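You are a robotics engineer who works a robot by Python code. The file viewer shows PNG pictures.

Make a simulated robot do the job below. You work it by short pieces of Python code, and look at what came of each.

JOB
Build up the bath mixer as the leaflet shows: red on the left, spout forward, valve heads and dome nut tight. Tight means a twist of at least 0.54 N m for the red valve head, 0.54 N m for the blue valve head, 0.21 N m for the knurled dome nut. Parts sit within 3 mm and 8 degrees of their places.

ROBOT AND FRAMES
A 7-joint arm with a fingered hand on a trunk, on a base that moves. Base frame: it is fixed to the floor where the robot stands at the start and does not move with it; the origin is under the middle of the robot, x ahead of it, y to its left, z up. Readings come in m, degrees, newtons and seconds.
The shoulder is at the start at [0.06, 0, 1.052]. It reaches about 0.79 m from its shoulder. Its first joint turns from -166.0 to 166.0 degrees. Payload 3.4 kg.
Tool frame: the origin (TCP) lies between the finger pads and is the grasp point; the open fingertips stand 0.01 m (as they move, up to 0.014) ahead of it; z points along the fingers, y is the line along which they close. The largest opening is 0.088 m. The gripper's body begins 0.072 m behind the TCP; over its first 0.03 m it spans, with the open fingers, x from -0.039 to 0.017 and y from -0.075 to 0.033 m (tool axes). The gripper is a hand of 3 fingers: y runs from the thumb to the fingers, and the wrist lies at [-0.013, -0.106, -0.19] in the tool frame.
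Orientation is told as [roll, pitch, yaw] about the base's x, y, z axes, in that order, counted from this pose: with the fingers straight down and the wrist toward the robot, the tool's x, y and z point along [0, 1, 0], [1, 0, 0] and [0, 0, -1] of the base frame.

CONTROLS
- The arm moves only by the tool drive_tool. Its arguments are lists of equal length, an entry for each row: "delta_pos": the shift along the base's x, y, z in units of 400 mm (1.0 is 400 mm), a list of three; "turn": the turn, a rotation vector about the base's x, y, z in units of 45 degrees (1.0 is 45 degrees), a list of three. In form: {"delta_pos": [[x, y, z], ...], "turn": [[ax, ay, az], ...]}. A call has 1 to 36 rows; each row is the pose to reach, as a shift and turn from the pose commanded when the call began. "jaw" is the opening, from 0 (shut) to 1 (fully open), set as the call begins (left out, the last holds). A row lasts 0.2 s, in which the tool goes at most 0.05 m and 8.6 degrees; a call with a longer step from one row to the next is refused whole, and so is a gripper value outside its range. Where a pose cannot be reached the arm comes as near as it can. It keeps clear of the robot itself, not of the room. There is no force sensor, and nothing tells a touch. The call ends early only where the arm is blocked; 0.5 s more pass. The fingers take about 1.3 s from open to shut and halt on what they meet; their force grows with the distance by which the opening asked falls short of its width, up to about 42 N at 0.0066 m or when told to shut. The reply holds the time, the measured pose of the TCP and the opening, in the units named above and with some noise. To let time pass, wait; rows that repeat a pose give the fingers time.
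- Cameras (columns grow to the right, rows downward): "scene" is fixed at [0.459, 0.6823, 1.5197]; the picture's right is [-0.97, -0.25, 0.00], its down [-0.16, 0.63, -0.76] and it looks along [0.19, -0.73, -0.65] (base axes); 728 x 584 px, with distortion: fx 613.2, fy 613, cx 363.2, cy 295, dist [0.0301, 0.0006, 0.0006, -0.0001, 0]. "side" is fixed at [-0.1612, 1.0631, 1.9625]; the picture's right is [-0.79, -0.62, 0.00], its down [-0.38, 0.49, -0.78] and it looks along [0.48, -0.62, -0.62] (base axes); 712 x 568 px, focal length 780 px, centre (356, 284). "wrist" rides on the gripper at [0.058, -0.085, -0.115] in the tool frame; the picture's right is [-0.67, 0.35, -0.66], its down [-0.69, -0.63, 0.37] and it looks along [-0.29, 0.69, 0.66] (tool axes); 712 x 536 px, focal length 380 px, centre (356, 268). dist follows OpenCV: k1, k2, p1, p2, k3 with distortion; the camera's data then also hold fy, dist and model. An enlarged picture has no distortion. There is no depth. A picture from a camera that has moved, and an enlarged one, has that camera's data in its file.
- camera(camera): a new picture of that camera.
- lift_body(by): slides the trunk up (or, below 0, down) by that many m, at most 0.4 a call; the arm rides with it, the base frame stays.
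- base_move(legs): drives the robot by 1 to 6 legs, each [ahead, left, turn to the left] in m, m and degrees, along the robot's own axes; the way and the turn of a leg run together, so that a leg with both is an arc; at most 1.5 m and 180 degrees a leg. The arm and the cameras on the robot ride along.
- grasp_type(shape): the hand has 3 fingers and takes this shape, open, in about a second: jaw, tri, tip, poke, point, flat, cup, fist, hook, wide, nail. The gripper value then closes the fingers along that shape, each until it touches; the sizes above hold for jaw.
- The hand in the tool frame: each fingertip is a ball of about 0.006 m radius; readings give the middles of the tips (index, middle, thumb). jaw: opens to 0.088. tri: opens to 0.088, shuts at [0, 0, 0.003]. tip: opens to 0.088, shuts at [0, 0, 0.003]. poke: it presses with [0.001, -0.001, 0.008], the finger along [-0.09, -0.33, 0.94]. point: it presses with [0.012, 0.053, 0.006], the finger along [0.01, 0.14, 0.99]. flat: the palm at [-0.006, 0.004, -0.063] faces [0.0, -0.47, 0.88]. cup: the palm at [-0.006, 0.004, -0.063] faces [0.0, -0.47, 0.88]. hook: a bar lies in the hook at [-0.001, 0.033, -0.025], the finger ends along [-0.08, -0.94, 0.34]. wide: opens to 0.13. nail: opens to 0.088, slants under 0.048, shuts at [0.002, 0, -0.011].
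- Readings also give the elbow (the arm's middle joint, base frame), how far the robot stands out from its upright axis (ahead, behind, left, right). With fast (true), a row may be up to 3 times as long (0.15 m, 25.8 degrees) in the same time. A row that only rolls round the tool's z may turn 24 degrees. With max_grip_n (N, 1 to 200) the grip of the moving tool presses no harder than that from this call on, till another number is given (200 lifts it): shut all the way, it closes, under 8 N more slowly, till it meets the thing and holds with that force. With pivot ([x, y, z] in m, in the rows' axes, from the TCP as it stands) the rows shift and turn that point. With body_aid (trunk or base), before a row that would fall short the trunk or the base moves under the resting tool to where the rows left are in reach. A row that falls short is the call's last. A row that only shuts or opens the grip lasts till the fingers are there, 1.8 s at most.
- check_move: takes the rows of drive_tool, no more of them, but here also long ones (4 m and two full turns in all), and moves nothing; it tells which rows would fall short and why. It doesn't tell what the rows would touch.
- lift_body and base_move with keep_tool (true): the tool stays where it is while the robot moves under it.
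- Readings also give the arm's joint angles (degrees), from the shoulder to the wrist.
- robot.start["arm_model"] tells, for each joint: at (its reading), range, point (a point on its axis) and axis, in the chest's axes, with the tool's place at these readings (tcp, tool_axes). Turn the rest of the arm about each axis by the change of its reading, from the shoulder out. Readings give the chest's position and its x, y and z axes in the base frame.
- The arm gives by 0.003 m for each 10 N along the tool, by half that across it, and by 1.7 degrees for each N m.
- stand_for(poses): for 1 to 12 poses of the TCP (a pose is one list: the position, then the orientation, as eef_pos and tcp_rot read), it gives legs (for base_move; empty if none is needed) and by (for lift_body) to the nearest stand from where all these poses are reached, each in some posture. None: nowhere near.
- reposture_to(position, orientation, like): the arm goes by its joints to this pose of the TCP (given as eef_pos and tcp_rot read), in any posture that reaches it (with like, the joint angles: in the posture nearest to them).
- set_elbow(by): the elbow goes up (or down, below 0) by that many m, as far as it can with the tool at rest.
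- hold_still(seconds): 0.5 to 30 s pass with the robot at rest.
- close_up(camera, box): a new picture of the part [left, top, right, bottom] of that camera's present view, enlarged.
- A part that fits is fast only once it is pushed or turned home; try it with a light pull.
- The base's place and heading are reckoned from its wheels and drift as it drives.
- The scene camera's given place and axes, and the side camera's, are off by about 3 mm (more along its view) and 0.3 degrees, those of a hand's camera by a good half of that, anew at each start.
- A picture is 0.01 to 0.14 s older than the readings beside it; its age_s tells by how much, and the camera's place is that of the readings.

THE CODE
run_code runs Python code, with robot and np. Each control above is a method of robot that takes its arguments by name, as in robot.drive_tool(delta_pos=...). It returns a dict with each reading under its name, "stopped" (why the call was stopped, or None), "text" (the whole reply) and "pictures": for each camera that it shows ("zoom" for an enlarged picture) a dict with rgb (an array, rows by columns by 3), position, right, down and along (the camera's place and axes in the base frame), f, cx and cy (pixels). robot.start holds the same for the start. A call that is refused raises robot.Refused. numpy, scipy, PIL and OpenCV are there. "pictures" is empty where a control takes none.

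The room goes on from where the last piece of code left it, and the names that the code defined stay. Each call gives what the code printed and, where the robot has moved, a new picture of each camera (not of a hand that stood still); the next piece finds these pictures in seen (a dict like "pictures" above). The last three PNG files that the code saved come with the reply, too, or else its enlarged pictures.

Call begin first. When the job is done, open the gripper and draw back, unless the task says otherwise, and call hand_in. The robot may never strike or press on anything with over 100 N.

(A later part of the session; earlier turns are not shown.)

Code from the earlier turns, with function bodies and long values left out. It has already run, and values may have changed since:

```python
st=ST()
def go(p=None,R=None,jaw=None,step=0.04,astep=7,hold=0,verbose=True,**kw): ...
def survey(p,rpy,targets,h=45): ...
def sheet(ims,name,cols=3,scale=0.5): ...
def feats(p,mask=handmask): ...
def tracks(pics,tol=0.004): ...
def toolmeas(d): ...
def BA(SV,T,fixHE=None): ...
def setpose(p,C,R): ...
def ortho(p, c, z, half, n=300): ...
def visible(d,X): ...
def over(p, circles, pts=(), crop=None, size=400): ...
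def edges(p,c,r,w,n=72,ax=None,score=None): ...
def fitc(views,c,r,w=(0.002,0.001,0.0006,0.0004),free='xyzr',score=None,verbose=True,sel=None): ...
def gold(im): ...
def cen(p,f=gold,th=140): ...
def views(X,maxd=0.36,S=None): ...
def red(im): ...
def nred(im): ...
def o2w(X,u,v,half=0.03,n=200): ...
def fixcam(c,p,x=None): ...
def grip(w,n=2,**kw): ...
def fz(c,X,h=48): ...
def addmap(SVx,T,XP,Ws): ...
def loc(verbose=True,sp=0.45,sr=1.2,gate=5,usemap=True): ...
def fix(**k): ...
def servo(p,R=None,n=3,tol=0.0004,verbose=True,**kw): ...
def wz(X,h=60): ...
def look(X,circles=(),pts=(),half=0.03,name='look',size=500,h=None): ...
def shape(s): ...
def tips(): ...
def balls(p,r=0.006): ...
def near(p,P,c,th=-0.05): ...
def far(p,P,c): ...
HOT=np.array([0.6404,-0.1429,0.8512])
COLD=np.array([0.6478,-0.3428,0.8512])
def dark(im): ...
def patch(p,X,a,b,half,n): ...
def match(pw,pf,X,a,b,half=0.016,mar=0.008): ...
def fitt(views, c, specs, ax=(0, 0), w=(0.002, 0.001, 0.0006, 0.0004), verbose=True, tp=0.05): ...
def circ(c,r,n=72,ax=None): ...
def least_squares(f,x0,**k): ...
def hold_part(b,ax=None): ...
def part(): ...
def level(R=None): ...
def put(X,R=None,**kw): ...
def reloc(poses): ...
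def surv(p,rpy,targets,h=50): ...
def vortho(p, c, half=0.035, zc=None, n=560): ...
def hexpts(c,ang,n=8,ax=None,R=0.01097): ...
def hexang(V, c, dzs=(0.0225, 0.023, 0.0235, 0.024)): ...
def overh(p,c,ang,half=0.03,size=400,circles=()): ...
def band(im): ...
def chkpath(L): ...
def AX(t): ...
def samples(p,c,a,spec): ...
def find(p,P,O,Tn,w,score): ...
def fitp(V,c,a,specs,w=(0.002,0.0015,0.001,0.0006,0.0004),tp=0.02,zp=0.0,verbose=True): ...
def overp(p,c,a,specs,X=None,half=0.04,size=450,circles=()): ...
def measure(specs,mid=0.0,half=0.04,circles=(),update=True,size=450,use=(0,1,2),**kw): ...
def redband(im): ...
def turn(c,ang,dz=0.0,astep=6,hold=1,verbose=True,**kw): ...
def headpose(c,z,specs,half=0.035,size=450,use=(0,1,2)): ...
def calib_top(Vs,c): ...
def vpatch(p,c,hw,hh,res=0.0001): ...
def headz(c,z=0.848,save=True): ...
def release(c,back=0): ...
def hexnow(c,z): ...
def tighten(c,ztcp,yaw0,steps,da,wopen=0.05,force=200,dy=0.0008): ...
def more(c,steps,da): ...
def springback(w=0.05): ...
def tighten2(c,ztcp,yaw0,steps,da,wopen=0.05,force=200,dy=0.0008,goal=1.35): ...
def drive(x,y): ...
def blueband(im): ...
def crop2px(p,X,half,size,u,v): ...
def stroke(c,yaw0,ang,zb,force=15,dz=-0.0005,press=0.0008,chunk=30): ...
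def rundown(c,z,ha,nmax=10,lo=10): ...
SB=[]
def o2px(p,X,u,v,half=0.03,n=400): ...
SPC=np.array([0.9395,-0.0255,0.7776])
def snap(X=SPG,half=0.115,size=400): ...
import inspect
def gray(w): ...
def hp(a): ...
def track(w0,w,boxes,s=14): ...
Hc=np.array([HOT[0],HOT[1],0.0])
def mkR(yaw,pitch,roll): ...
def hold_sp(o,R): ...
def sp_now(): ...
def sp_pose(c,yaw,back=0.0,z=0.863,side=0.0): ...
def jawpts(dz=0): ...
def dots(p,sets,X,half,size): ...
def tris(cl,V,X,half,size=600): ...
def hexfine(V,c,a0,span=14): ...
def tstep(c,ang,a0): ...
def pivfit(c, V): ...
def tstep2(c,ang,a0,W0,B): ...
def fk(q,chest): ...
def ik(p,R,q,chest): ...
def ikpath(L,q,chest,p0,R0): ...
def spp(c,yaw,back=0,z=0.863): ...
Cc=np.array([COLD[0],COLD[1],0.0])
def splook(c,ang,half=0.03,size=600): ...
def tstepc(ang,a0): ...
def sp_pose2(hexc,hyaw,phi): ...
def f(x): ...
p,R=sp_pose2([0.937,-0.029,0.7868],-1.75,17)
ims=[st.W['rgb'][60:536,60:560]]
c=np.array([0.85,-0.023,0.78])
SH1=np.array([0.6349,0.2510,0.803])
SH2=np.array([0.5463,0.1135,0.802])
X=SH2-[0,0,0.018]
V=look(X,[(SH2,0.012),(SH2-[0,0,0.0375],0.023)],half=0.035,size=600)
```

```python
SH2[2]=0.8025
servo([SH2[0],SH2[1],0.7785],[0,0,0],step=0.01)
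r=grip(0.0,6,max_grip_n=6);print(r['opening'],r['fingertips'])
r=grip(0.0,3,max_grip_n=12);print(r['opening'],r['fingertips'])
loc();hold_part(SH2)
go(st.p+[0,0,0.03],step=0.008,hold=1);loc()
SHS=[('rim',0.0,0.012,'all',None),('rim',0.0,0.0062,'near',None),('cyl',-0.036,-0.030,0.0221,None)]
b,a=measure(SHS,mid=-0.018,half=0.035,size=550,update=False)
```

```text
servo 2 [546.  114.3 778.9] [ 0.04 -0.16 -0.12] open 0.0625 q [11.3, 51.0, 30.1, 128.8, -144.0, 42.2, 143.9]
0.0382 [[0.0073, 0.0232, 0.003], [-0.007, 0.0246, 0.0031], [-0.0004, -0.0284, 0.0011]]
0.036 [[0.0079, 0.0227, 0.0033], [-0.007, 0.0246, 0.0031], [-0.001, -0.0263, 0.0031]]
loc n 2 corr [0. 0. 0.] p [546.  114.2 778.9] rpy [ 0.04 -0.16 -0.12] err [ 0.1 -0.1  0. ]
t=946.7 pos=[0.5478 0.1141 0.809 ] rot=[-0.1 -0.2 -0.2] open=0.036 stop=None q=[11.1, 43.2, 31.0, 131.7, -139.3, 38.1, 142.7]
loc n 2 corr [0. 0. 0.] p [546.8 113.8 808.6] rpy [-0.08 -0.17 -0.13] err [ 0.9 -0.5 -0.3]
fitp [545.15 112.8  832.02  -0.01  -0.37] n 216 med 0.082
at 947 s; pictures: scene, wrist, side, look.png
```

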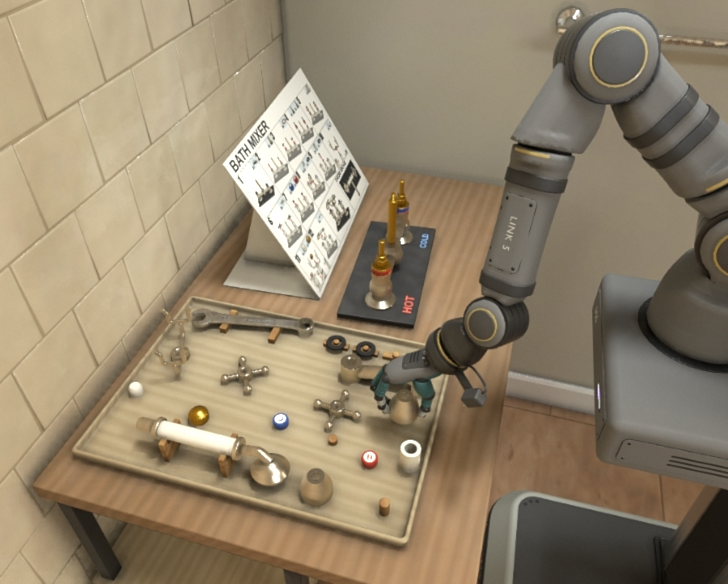

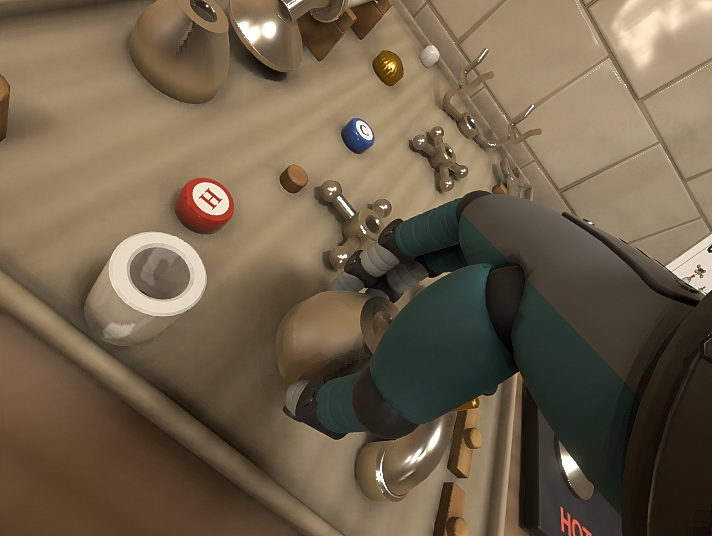

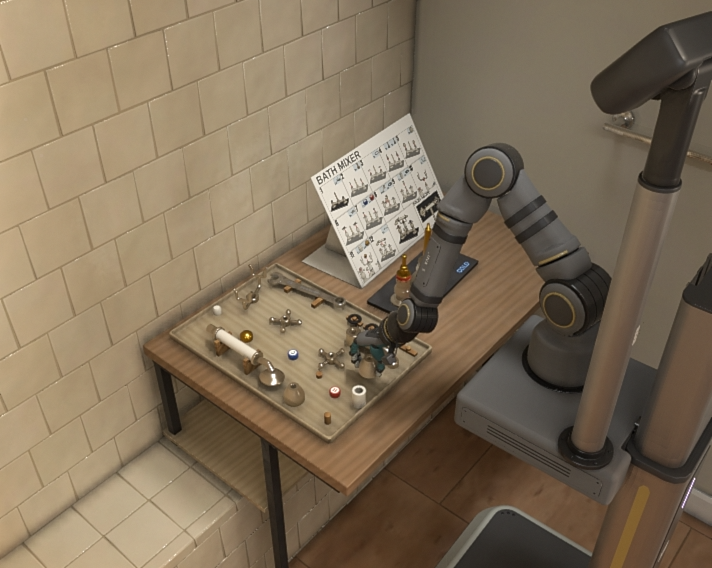

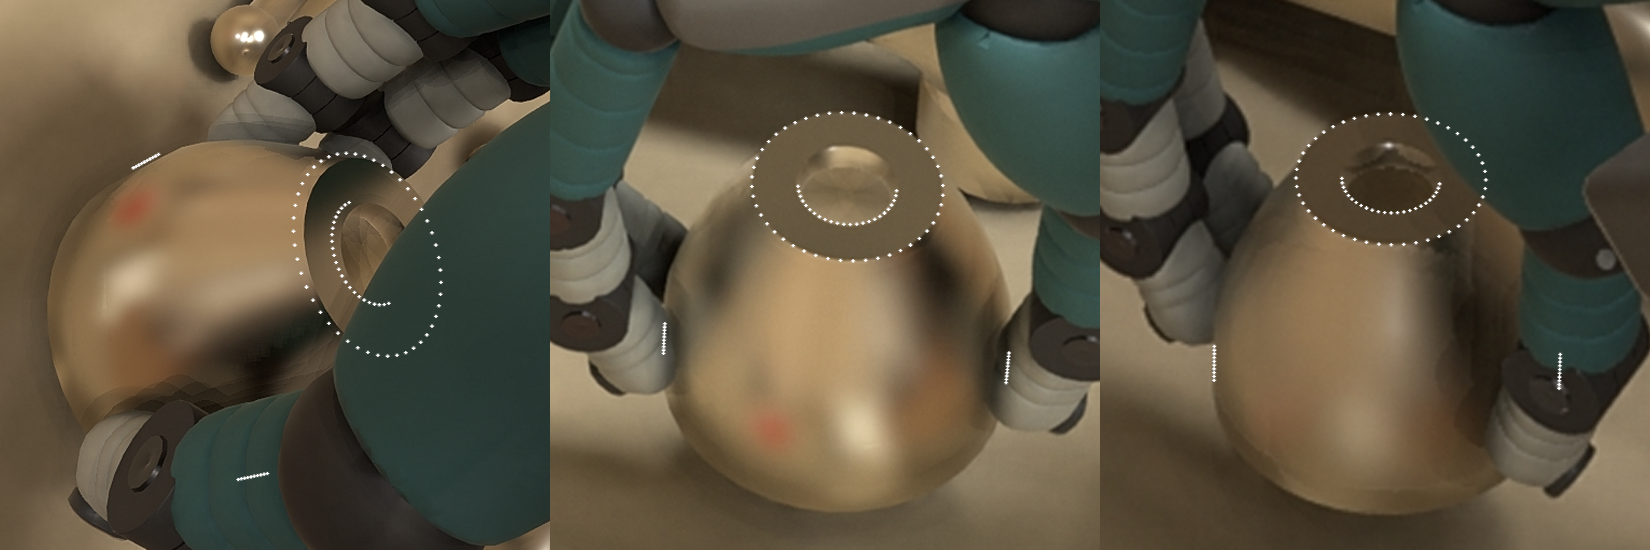

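```python
SHS=[('rim',0.0,0.012,'all',None),('rim',0.0,0.0062,'near',None),('rim',-0.038,0.0221,'near',None)]
hold_part(b,a)
print(chkpath([([0.56,0.1,0.95],[0,0,0]),([0.64,-0.143,0.95],[0,0,0]),([0.64,-0.143,0.857],[0,0,0])]))
go([0.56,0.1,0.95],[0,0,0],step=0.03,verbose=False)
go([0.64,-0.143,0.95],[0,0,0],step=0.025,verbose=False)
put([HOT[0],HOT[1],0.956],step=0.01)
b,a=measure(SHS,mid=-0.025,half=0.04,size=550,circles=[(Hc+[0,0,0.907],0.005)])
```

```text
(6, 'every row is in reach')
servo 2 [ 642.4 -142.5  932.7] [-0.11  0.41  0.38] open 0.036 q [67.5, 40.6, 52.9, 108.7, -53.3, 15.8, 15.8]
fitp [ 641.12 -145.11  955.87   -0.24    0.  ] n 252 med 0.109
at 953 s; pictures: scene, wrist, side, look.png
```

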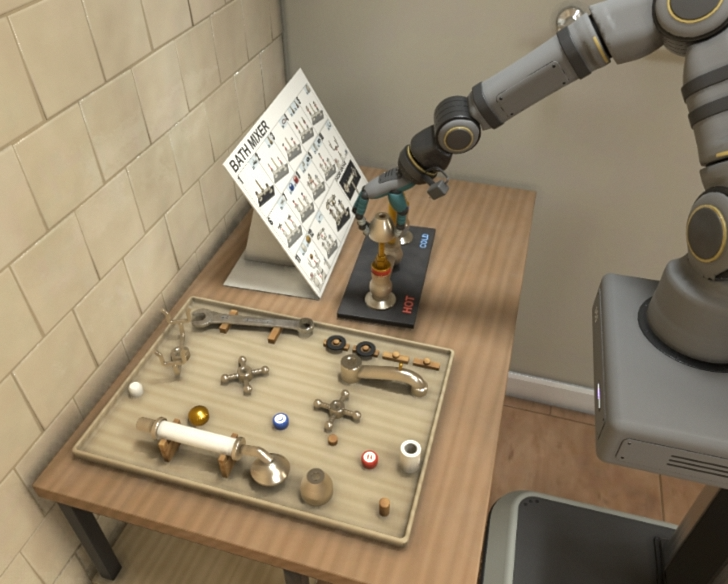

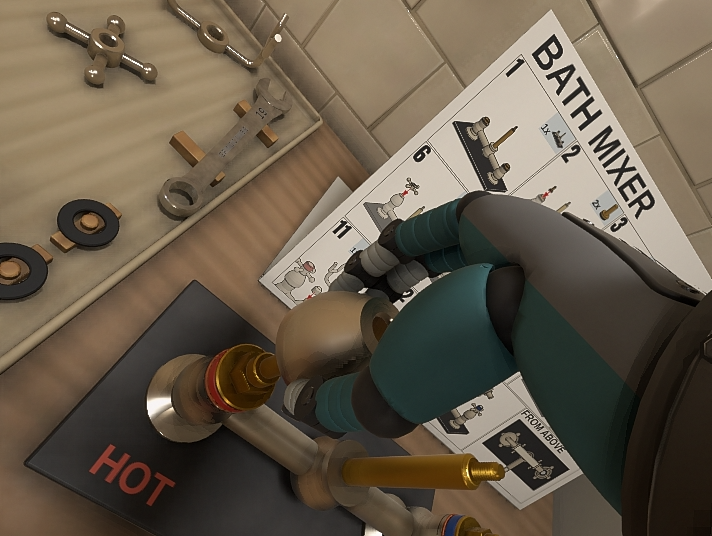

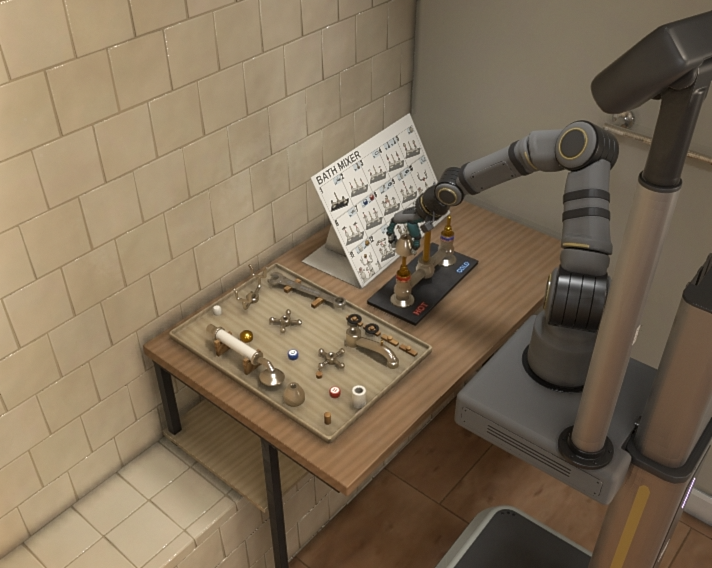

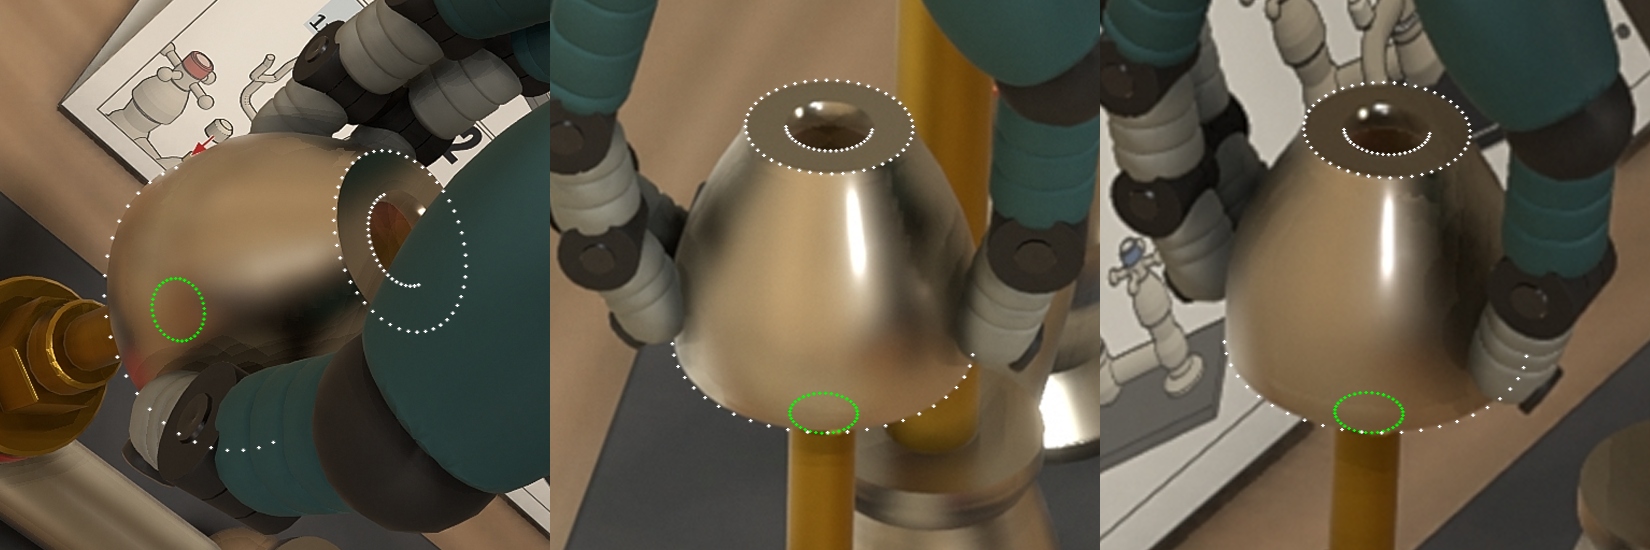

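```python
put([HOT[0],HOT[1],0.916],level(),step=0.008)
b,a=measure(SHS,mid=-0.02,half=0.035,size=550,circles=[(Hc+[0,0,0.907],0.005)])
```

```text
servo 1 [ 641.6 -140.3  892.8] [-0.15  0.66  0.15] open 0.036 q [58.4, 42.2, 41.6, 108.8, -60.9, 8.9, 25.2]
fitp [ 640.47 -143.17  915.95    0.46    0.16] n 253 med 0.09
at 955 s; pictures: scene, wrist, side, look.png
```

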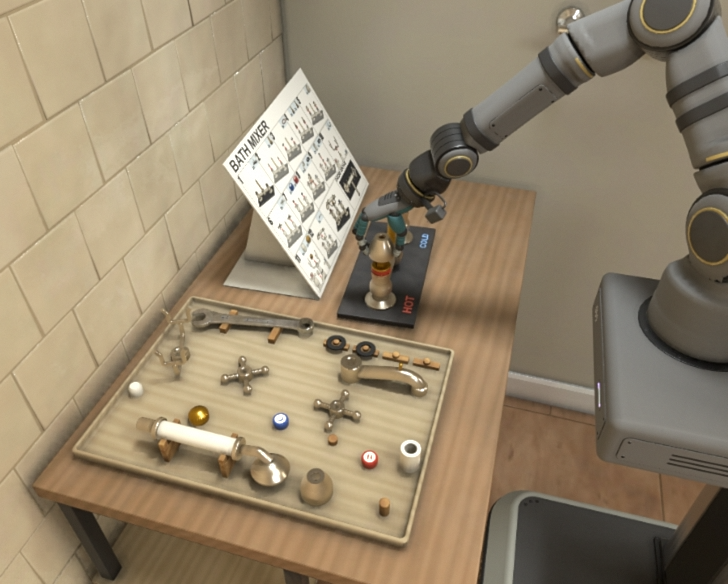

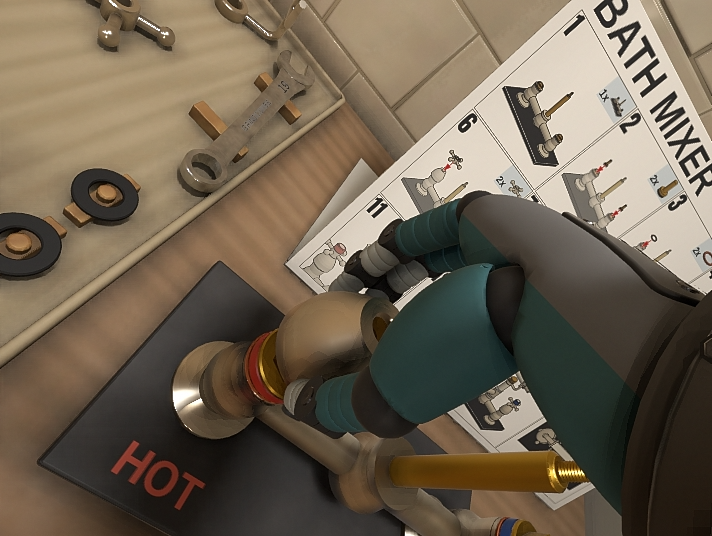

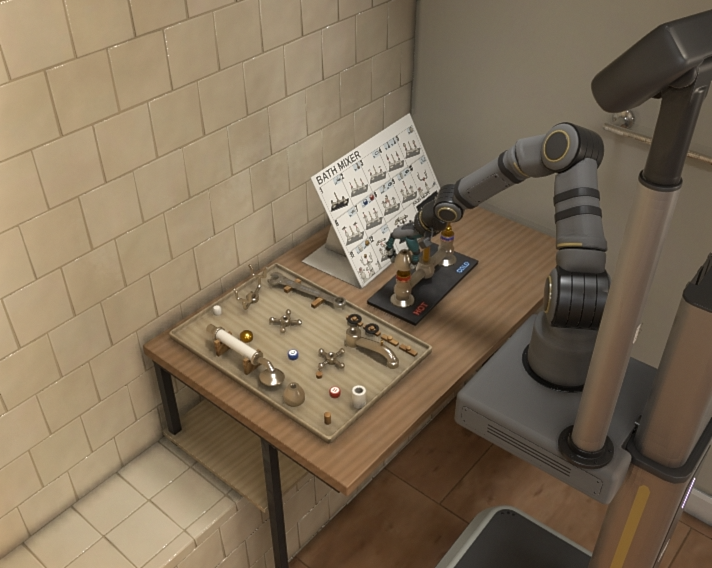

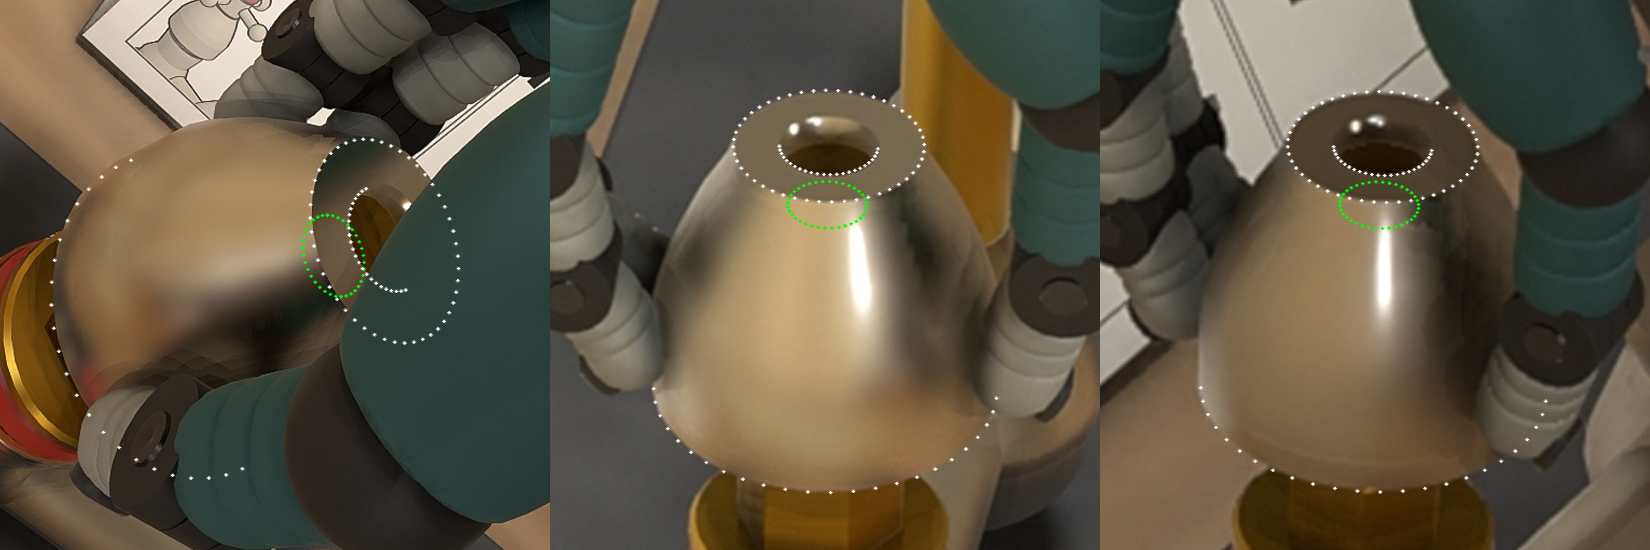

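```python
def lower(c,z1,dz=0.004,lagmax=0.0022,row=0.0015,corr=0.7,verbose=True,cmax=0.0015):
    # lower the held part's reference point along the vertical through c down to z1 (commanded), correcting sideways
    off=np.zeros(2);zc=(st.p+st.R@st.hb)[2]
    while zc>z1+1e-5:
        zc=max(z1,zc-dz);p=np.array([c[0]+off[0],c[1]+off[1],zc])-st.R@st.hb
        r=go(p,step=row,hold=1,verbose=False);loc(verbose=False);g=part()[0];e=g-[c[0],c[1],zc]
        off=np.clip(off-corr*e[:2],-cmax,cmax)
        if verbose: print('z cmd %.1f'%(zc*1e3),'err',np.round(e*1e3,1),r['opening'])
        if e[2]>lagmax or r['stopped']: return False
    return True
ok=lower(HOT,0.886)
b,a=measure(SHS,mid=-0.015,half=0.04,size=550,circles=[(Hc+[0,0,0.907],0.005)],update=False)
```

```text
z cmd 912.0 err [-0.4 -0.5 -0.4] 0.036
z cmd 908.0 err [-0.  -0.2 -0.4] 0.036
z cmd 904.0 err [-0.3  0.2 -0.5] 0.036
z cmd 900.0 err [ 0.5  0.5 -0.3] 0.036
z cmd 896.0 err [-0.8  0.  -0.3] 0.036
z cmd 892.0 err [-0.2 -0.5 -0.6] 0.0357
z cmd 888.0 err [ 0.3 -0.3 -0.2] 0.0357
z cmd 886.0 err [ 0.7 -0.2  0.1] 0.0357
fitp [ 641.15 -143.42  886.21    0.5    -1.03] n 246 med 0.106
at 962 s; pictures: scene, wrist, side, look.png
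```

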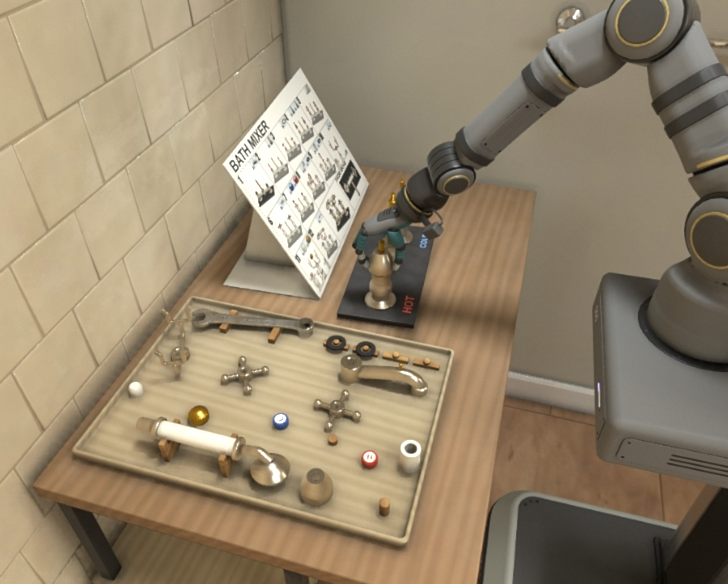

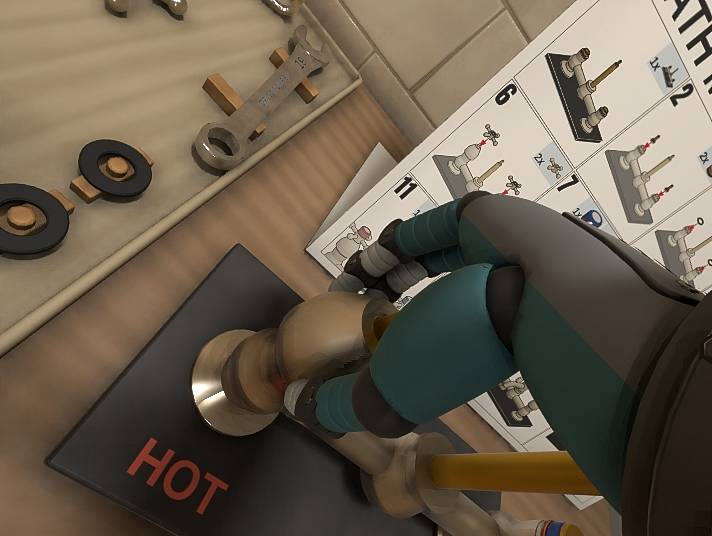

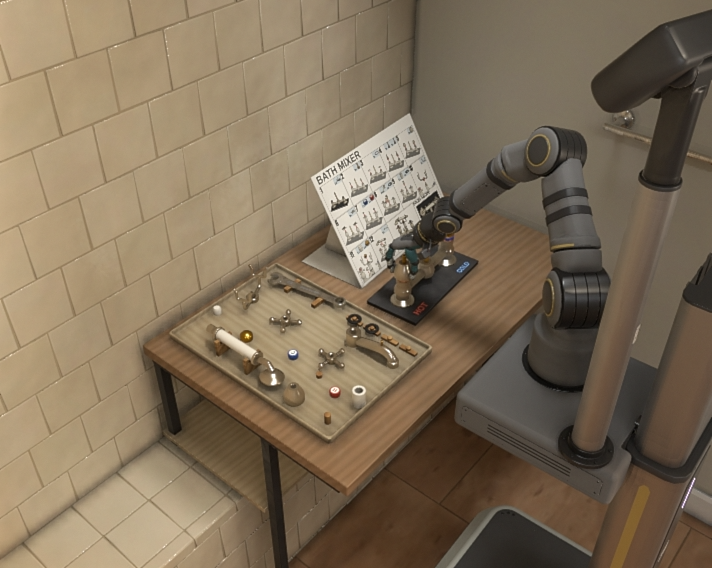

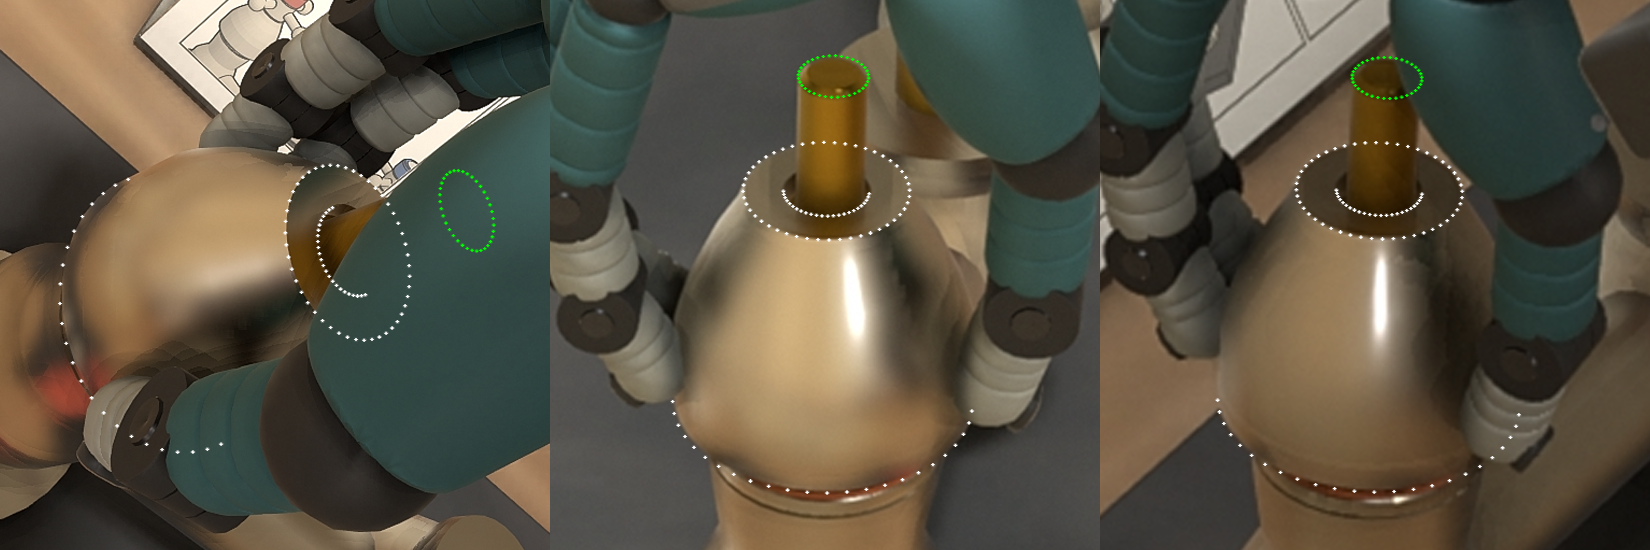

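```python
ok=lower(HOT,0.877,dz=0.0015,lagmax=0.0014)
b,a=measure(SHS,mid=-0.015,half=0.04,size=550,update=False)
ims=list(st.ims)
grip(0.055,4,max_grip_n=12)
go(st.p+[0,0,0.075],step=0.015,hold=1);loc()
V=look(Hc+[0,0,0.866],name=None,half=0.04)
b,a=fitp(V,b,a,SHS)
sheet(ims+[overp(p,b,a,SHS,Hc+[0,0,0.866],0.04,550,()) for p in V],'look',3,1)
```

```text
z cmd 884.5 err [ 0.  -0.1 -0.2] 0.0357
z cmd 883.0 err [-0.   0.2 -0.5] 0.0357
z cmd 881.5 err [-0.2  0.1  0. ] 0.0357
z cmd 880.0 err [-0.4  0.1  1. ] 0.0357
z cmd 878.5 err [-0.3  0.3  2.2] 0.0358
fitp [ 640.27 -142.61  881.4     0.06    0.4 ] n 245 med 0.096
t=969.3 pos=[ 0.6409 -0.1413  0.9319] rot=[-0.3  0.8 -0.1] open=0.0557 stop=None q=[68.2, 41.3, 54.2, 109.2, -58.3, 16.9, 20.7]
loc n 142 corr [ 0.   1.  -0.3] p [ 640.2 -140.5  930.9] rpy [-0.27  0.86 -0.07] err [-1.8 -0.4  0.6]
fitp [ 640.05 -142.53  881.58   -0.25    0.46] n 278 med 0.092
at 969 s; pictures: scene, wrist, side, look.png
```

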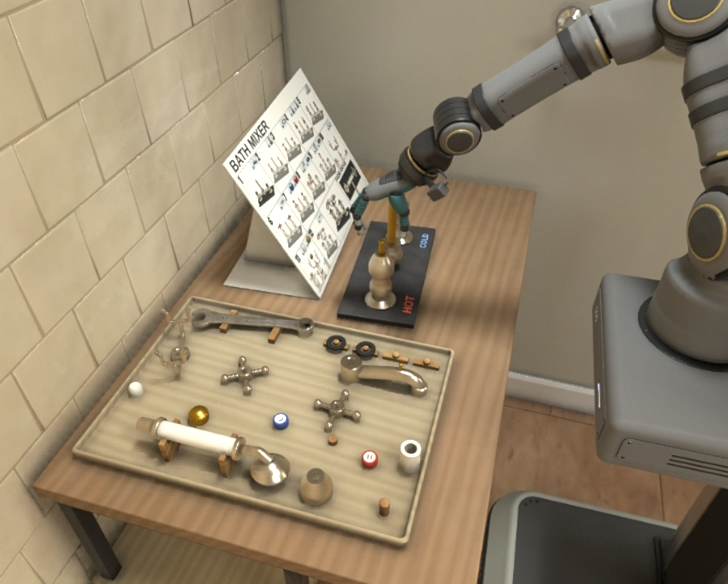

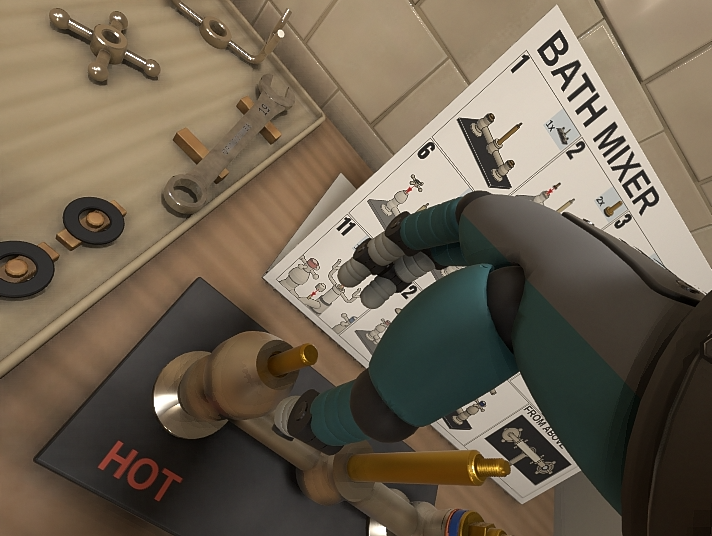

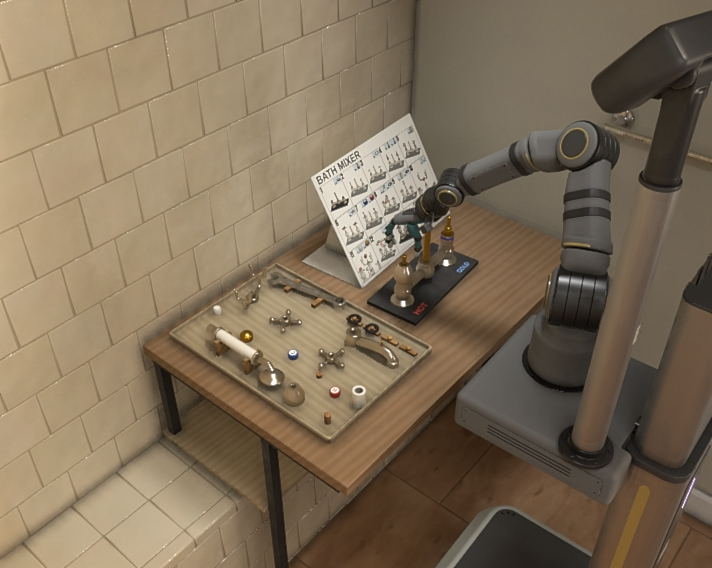

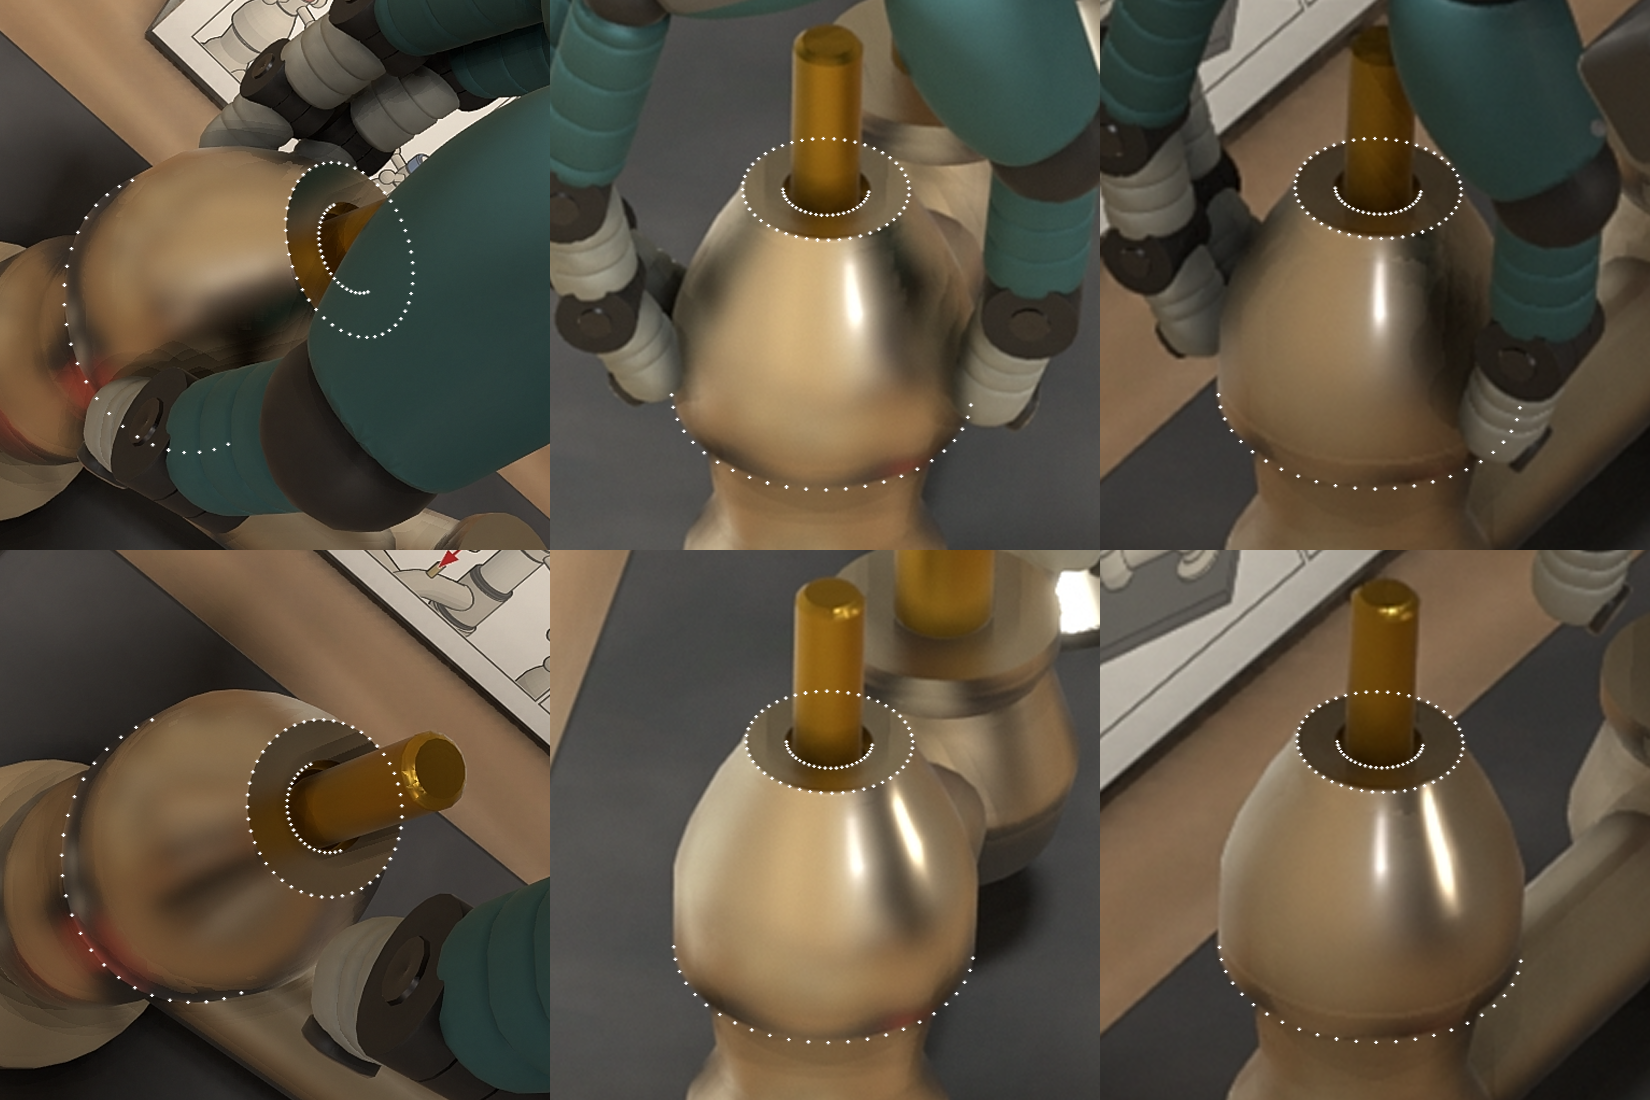

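```python
print(chkpath([([0.635,0.0,0.93],[0,0,30]),(SH1+[0,0,0.06],[0,0,75]),(SH1+[0,0,-0.025],[0,0,75])]))
go([0.635,0.0,0.94],[0,0,30],verbose=False)
grip(0.06,1)
servo(SH1+[0,0,0.055],[0,0,75],step=0.04)
X=SH1-[0,0,0.018];V=look(X,name=None,half=0.06)
b,a=fitp(V,SH1,np.array([0,0,1.]),SHS,tp=0.3)
sheet([overp(p,b,a,SHS,X,0.06,550,()) for p in V],'look',3,1)
```

```text
(6, 'every row is in reach')
servo 2 [634.9 251.3 857.5] [-0.12 -0.16 74.87] open 0.0601 q [25.4, 79.4, 68.9, 85.9, -58.0, 35.9, -30.8]
fitp [635.86 250.45 801.28   0.54  -0.5 ] n 291 med 0.122
at 976 s; pictures: scene, wrist, side, look.png
```

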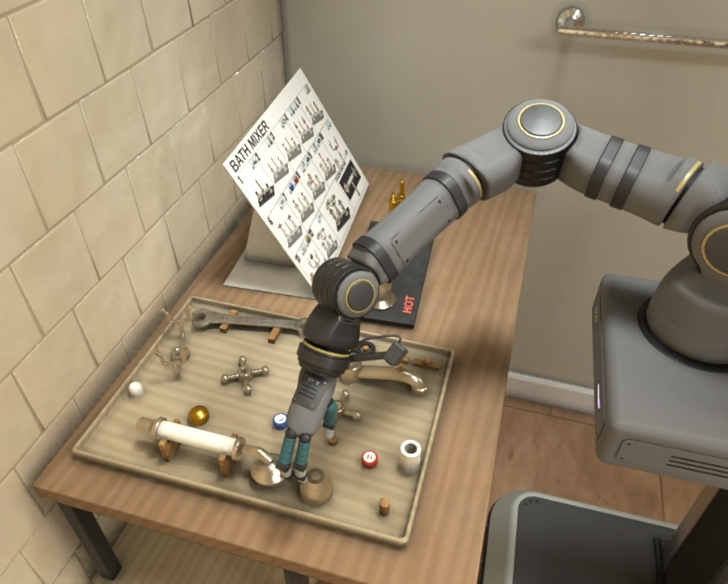

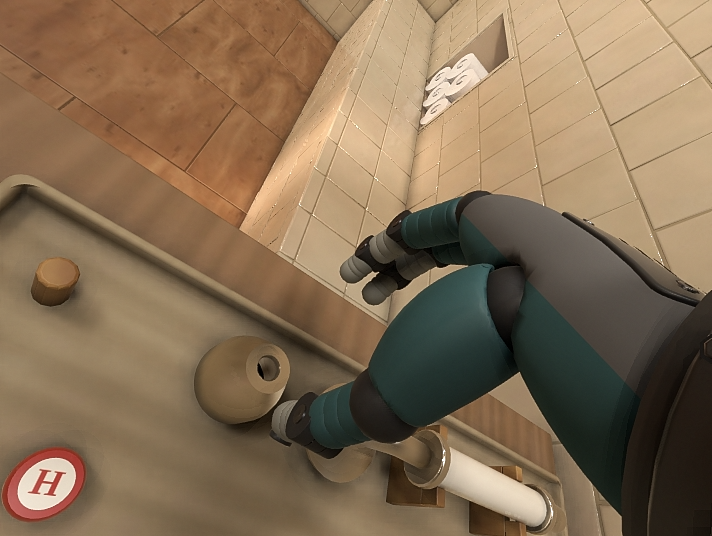

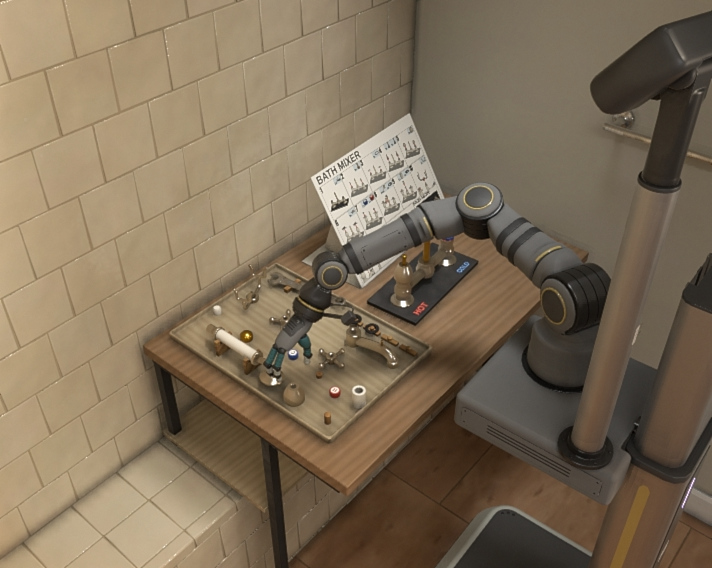

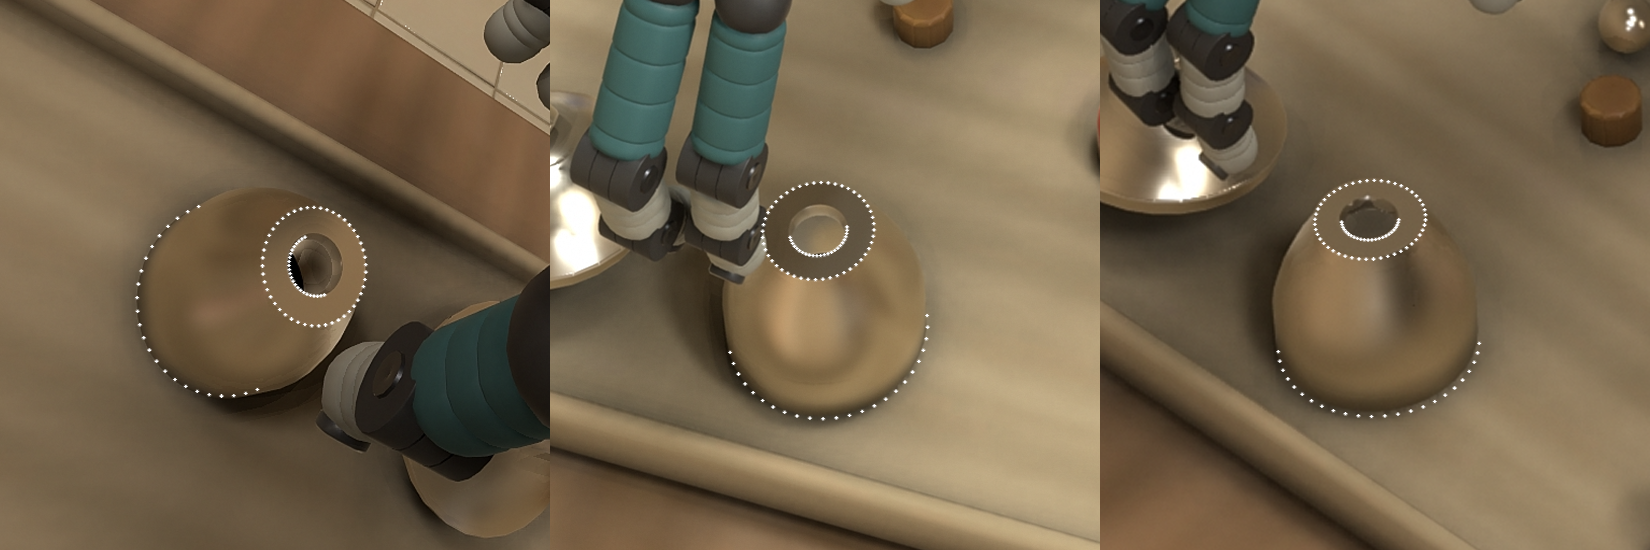

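```python
SH1=np.array([0.6354,0.2507,0.802])
grip(0.053,2)
servo([SH1[0],SH1[1],0.7785],[0,0,75],step=0.01)
r=grip(0.0,5,max_grip_n=6);print(r['opening'],r['fingertips'])
r=grip(0.0,3,max_grip_n=12);print(r['opening'],r['fingertips'])
loc();hold_part(SH1)
go(st.p+[0,0,0.04],step=0.008,hold=1,verbose=False);loc(verbose=False)
b,a=measure(SHS,mid=-0.018,half=0.035,size=550)
ims=list(st.ims)
print(chkpath([([0.635,0.2,0.98],[0,0,60]),([0.645,-0.05,0.98],[0,0,0]),([0.648,-0.343,0.98],[0,0,-10]),([0.648,-0.343,0.857],[0,0,-10])]))
go([0.635,0.2,0.98],[0,0,60],step=0.03,verbose=False)
go([0.645,-0.05,0.98],[0,0,0],step=0.03,verbose=False)
go([0.648,-0.343,0.98],[0,0,-10],step=0.03)
put([COLD[0],COLD[1],0.956],level(),step=0.01)
b,a=measure(SHS,mid=-0.025,half=0.04,size=550,circles=[(Cc+[0,0,0.907],0.005)])
sheet(ims+st.ims,'look',3,1)
```

```text
servo 2 [635.7 249.5 779.2] [-0.14 -0.18 75.23] open 0.0527 q [22.1, 88.0, 63.7, 79.9, -60.0, 31.1, -35.8]
0.0379 [[0.0071, 0.0243, 0.0032], [-0.0075, 0.0244, 0.0026], [0.0001, -0.0281, 0.0033]]
0.0366 [[0.008, 0.023, 0.004], [-0.0076, 0.0233, 0.0028], [0.0004, -0.0287, 0.0021]]
loc n 0 corr [0. 0. 0.] p [635.5 254.1 777.9] rpy [-0.09 -0.05 75.24] err [-0.2  4.6 -1.3]
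fitp [634.82 253.77 839.53  -0.54   1.26] n 246 med 0.131
(11, 'every row is in reach')
t=992.1 pos=[ 0.6491 -0.3369  0.9759] rot=[ 0.1  0.4 -9.8] open=0.0346 stop=None q=[78.3, 59.0, 62.3, 75.0, -45.3, 39.2, -10.1]
servo 2 [ 650.  -342.9  932.1] [ 0.93 -0.85 -9.9 ] open 0.0346 q [77.6, 63.7, 59.2, 74.9, -46.2, 33.5, -11.6]
fitp [ 646.99 -342.54  957.08   -1.05   -1.28] n 261 med 0.093
at 995 s; pictures: scene, wrist, side, look.png
```

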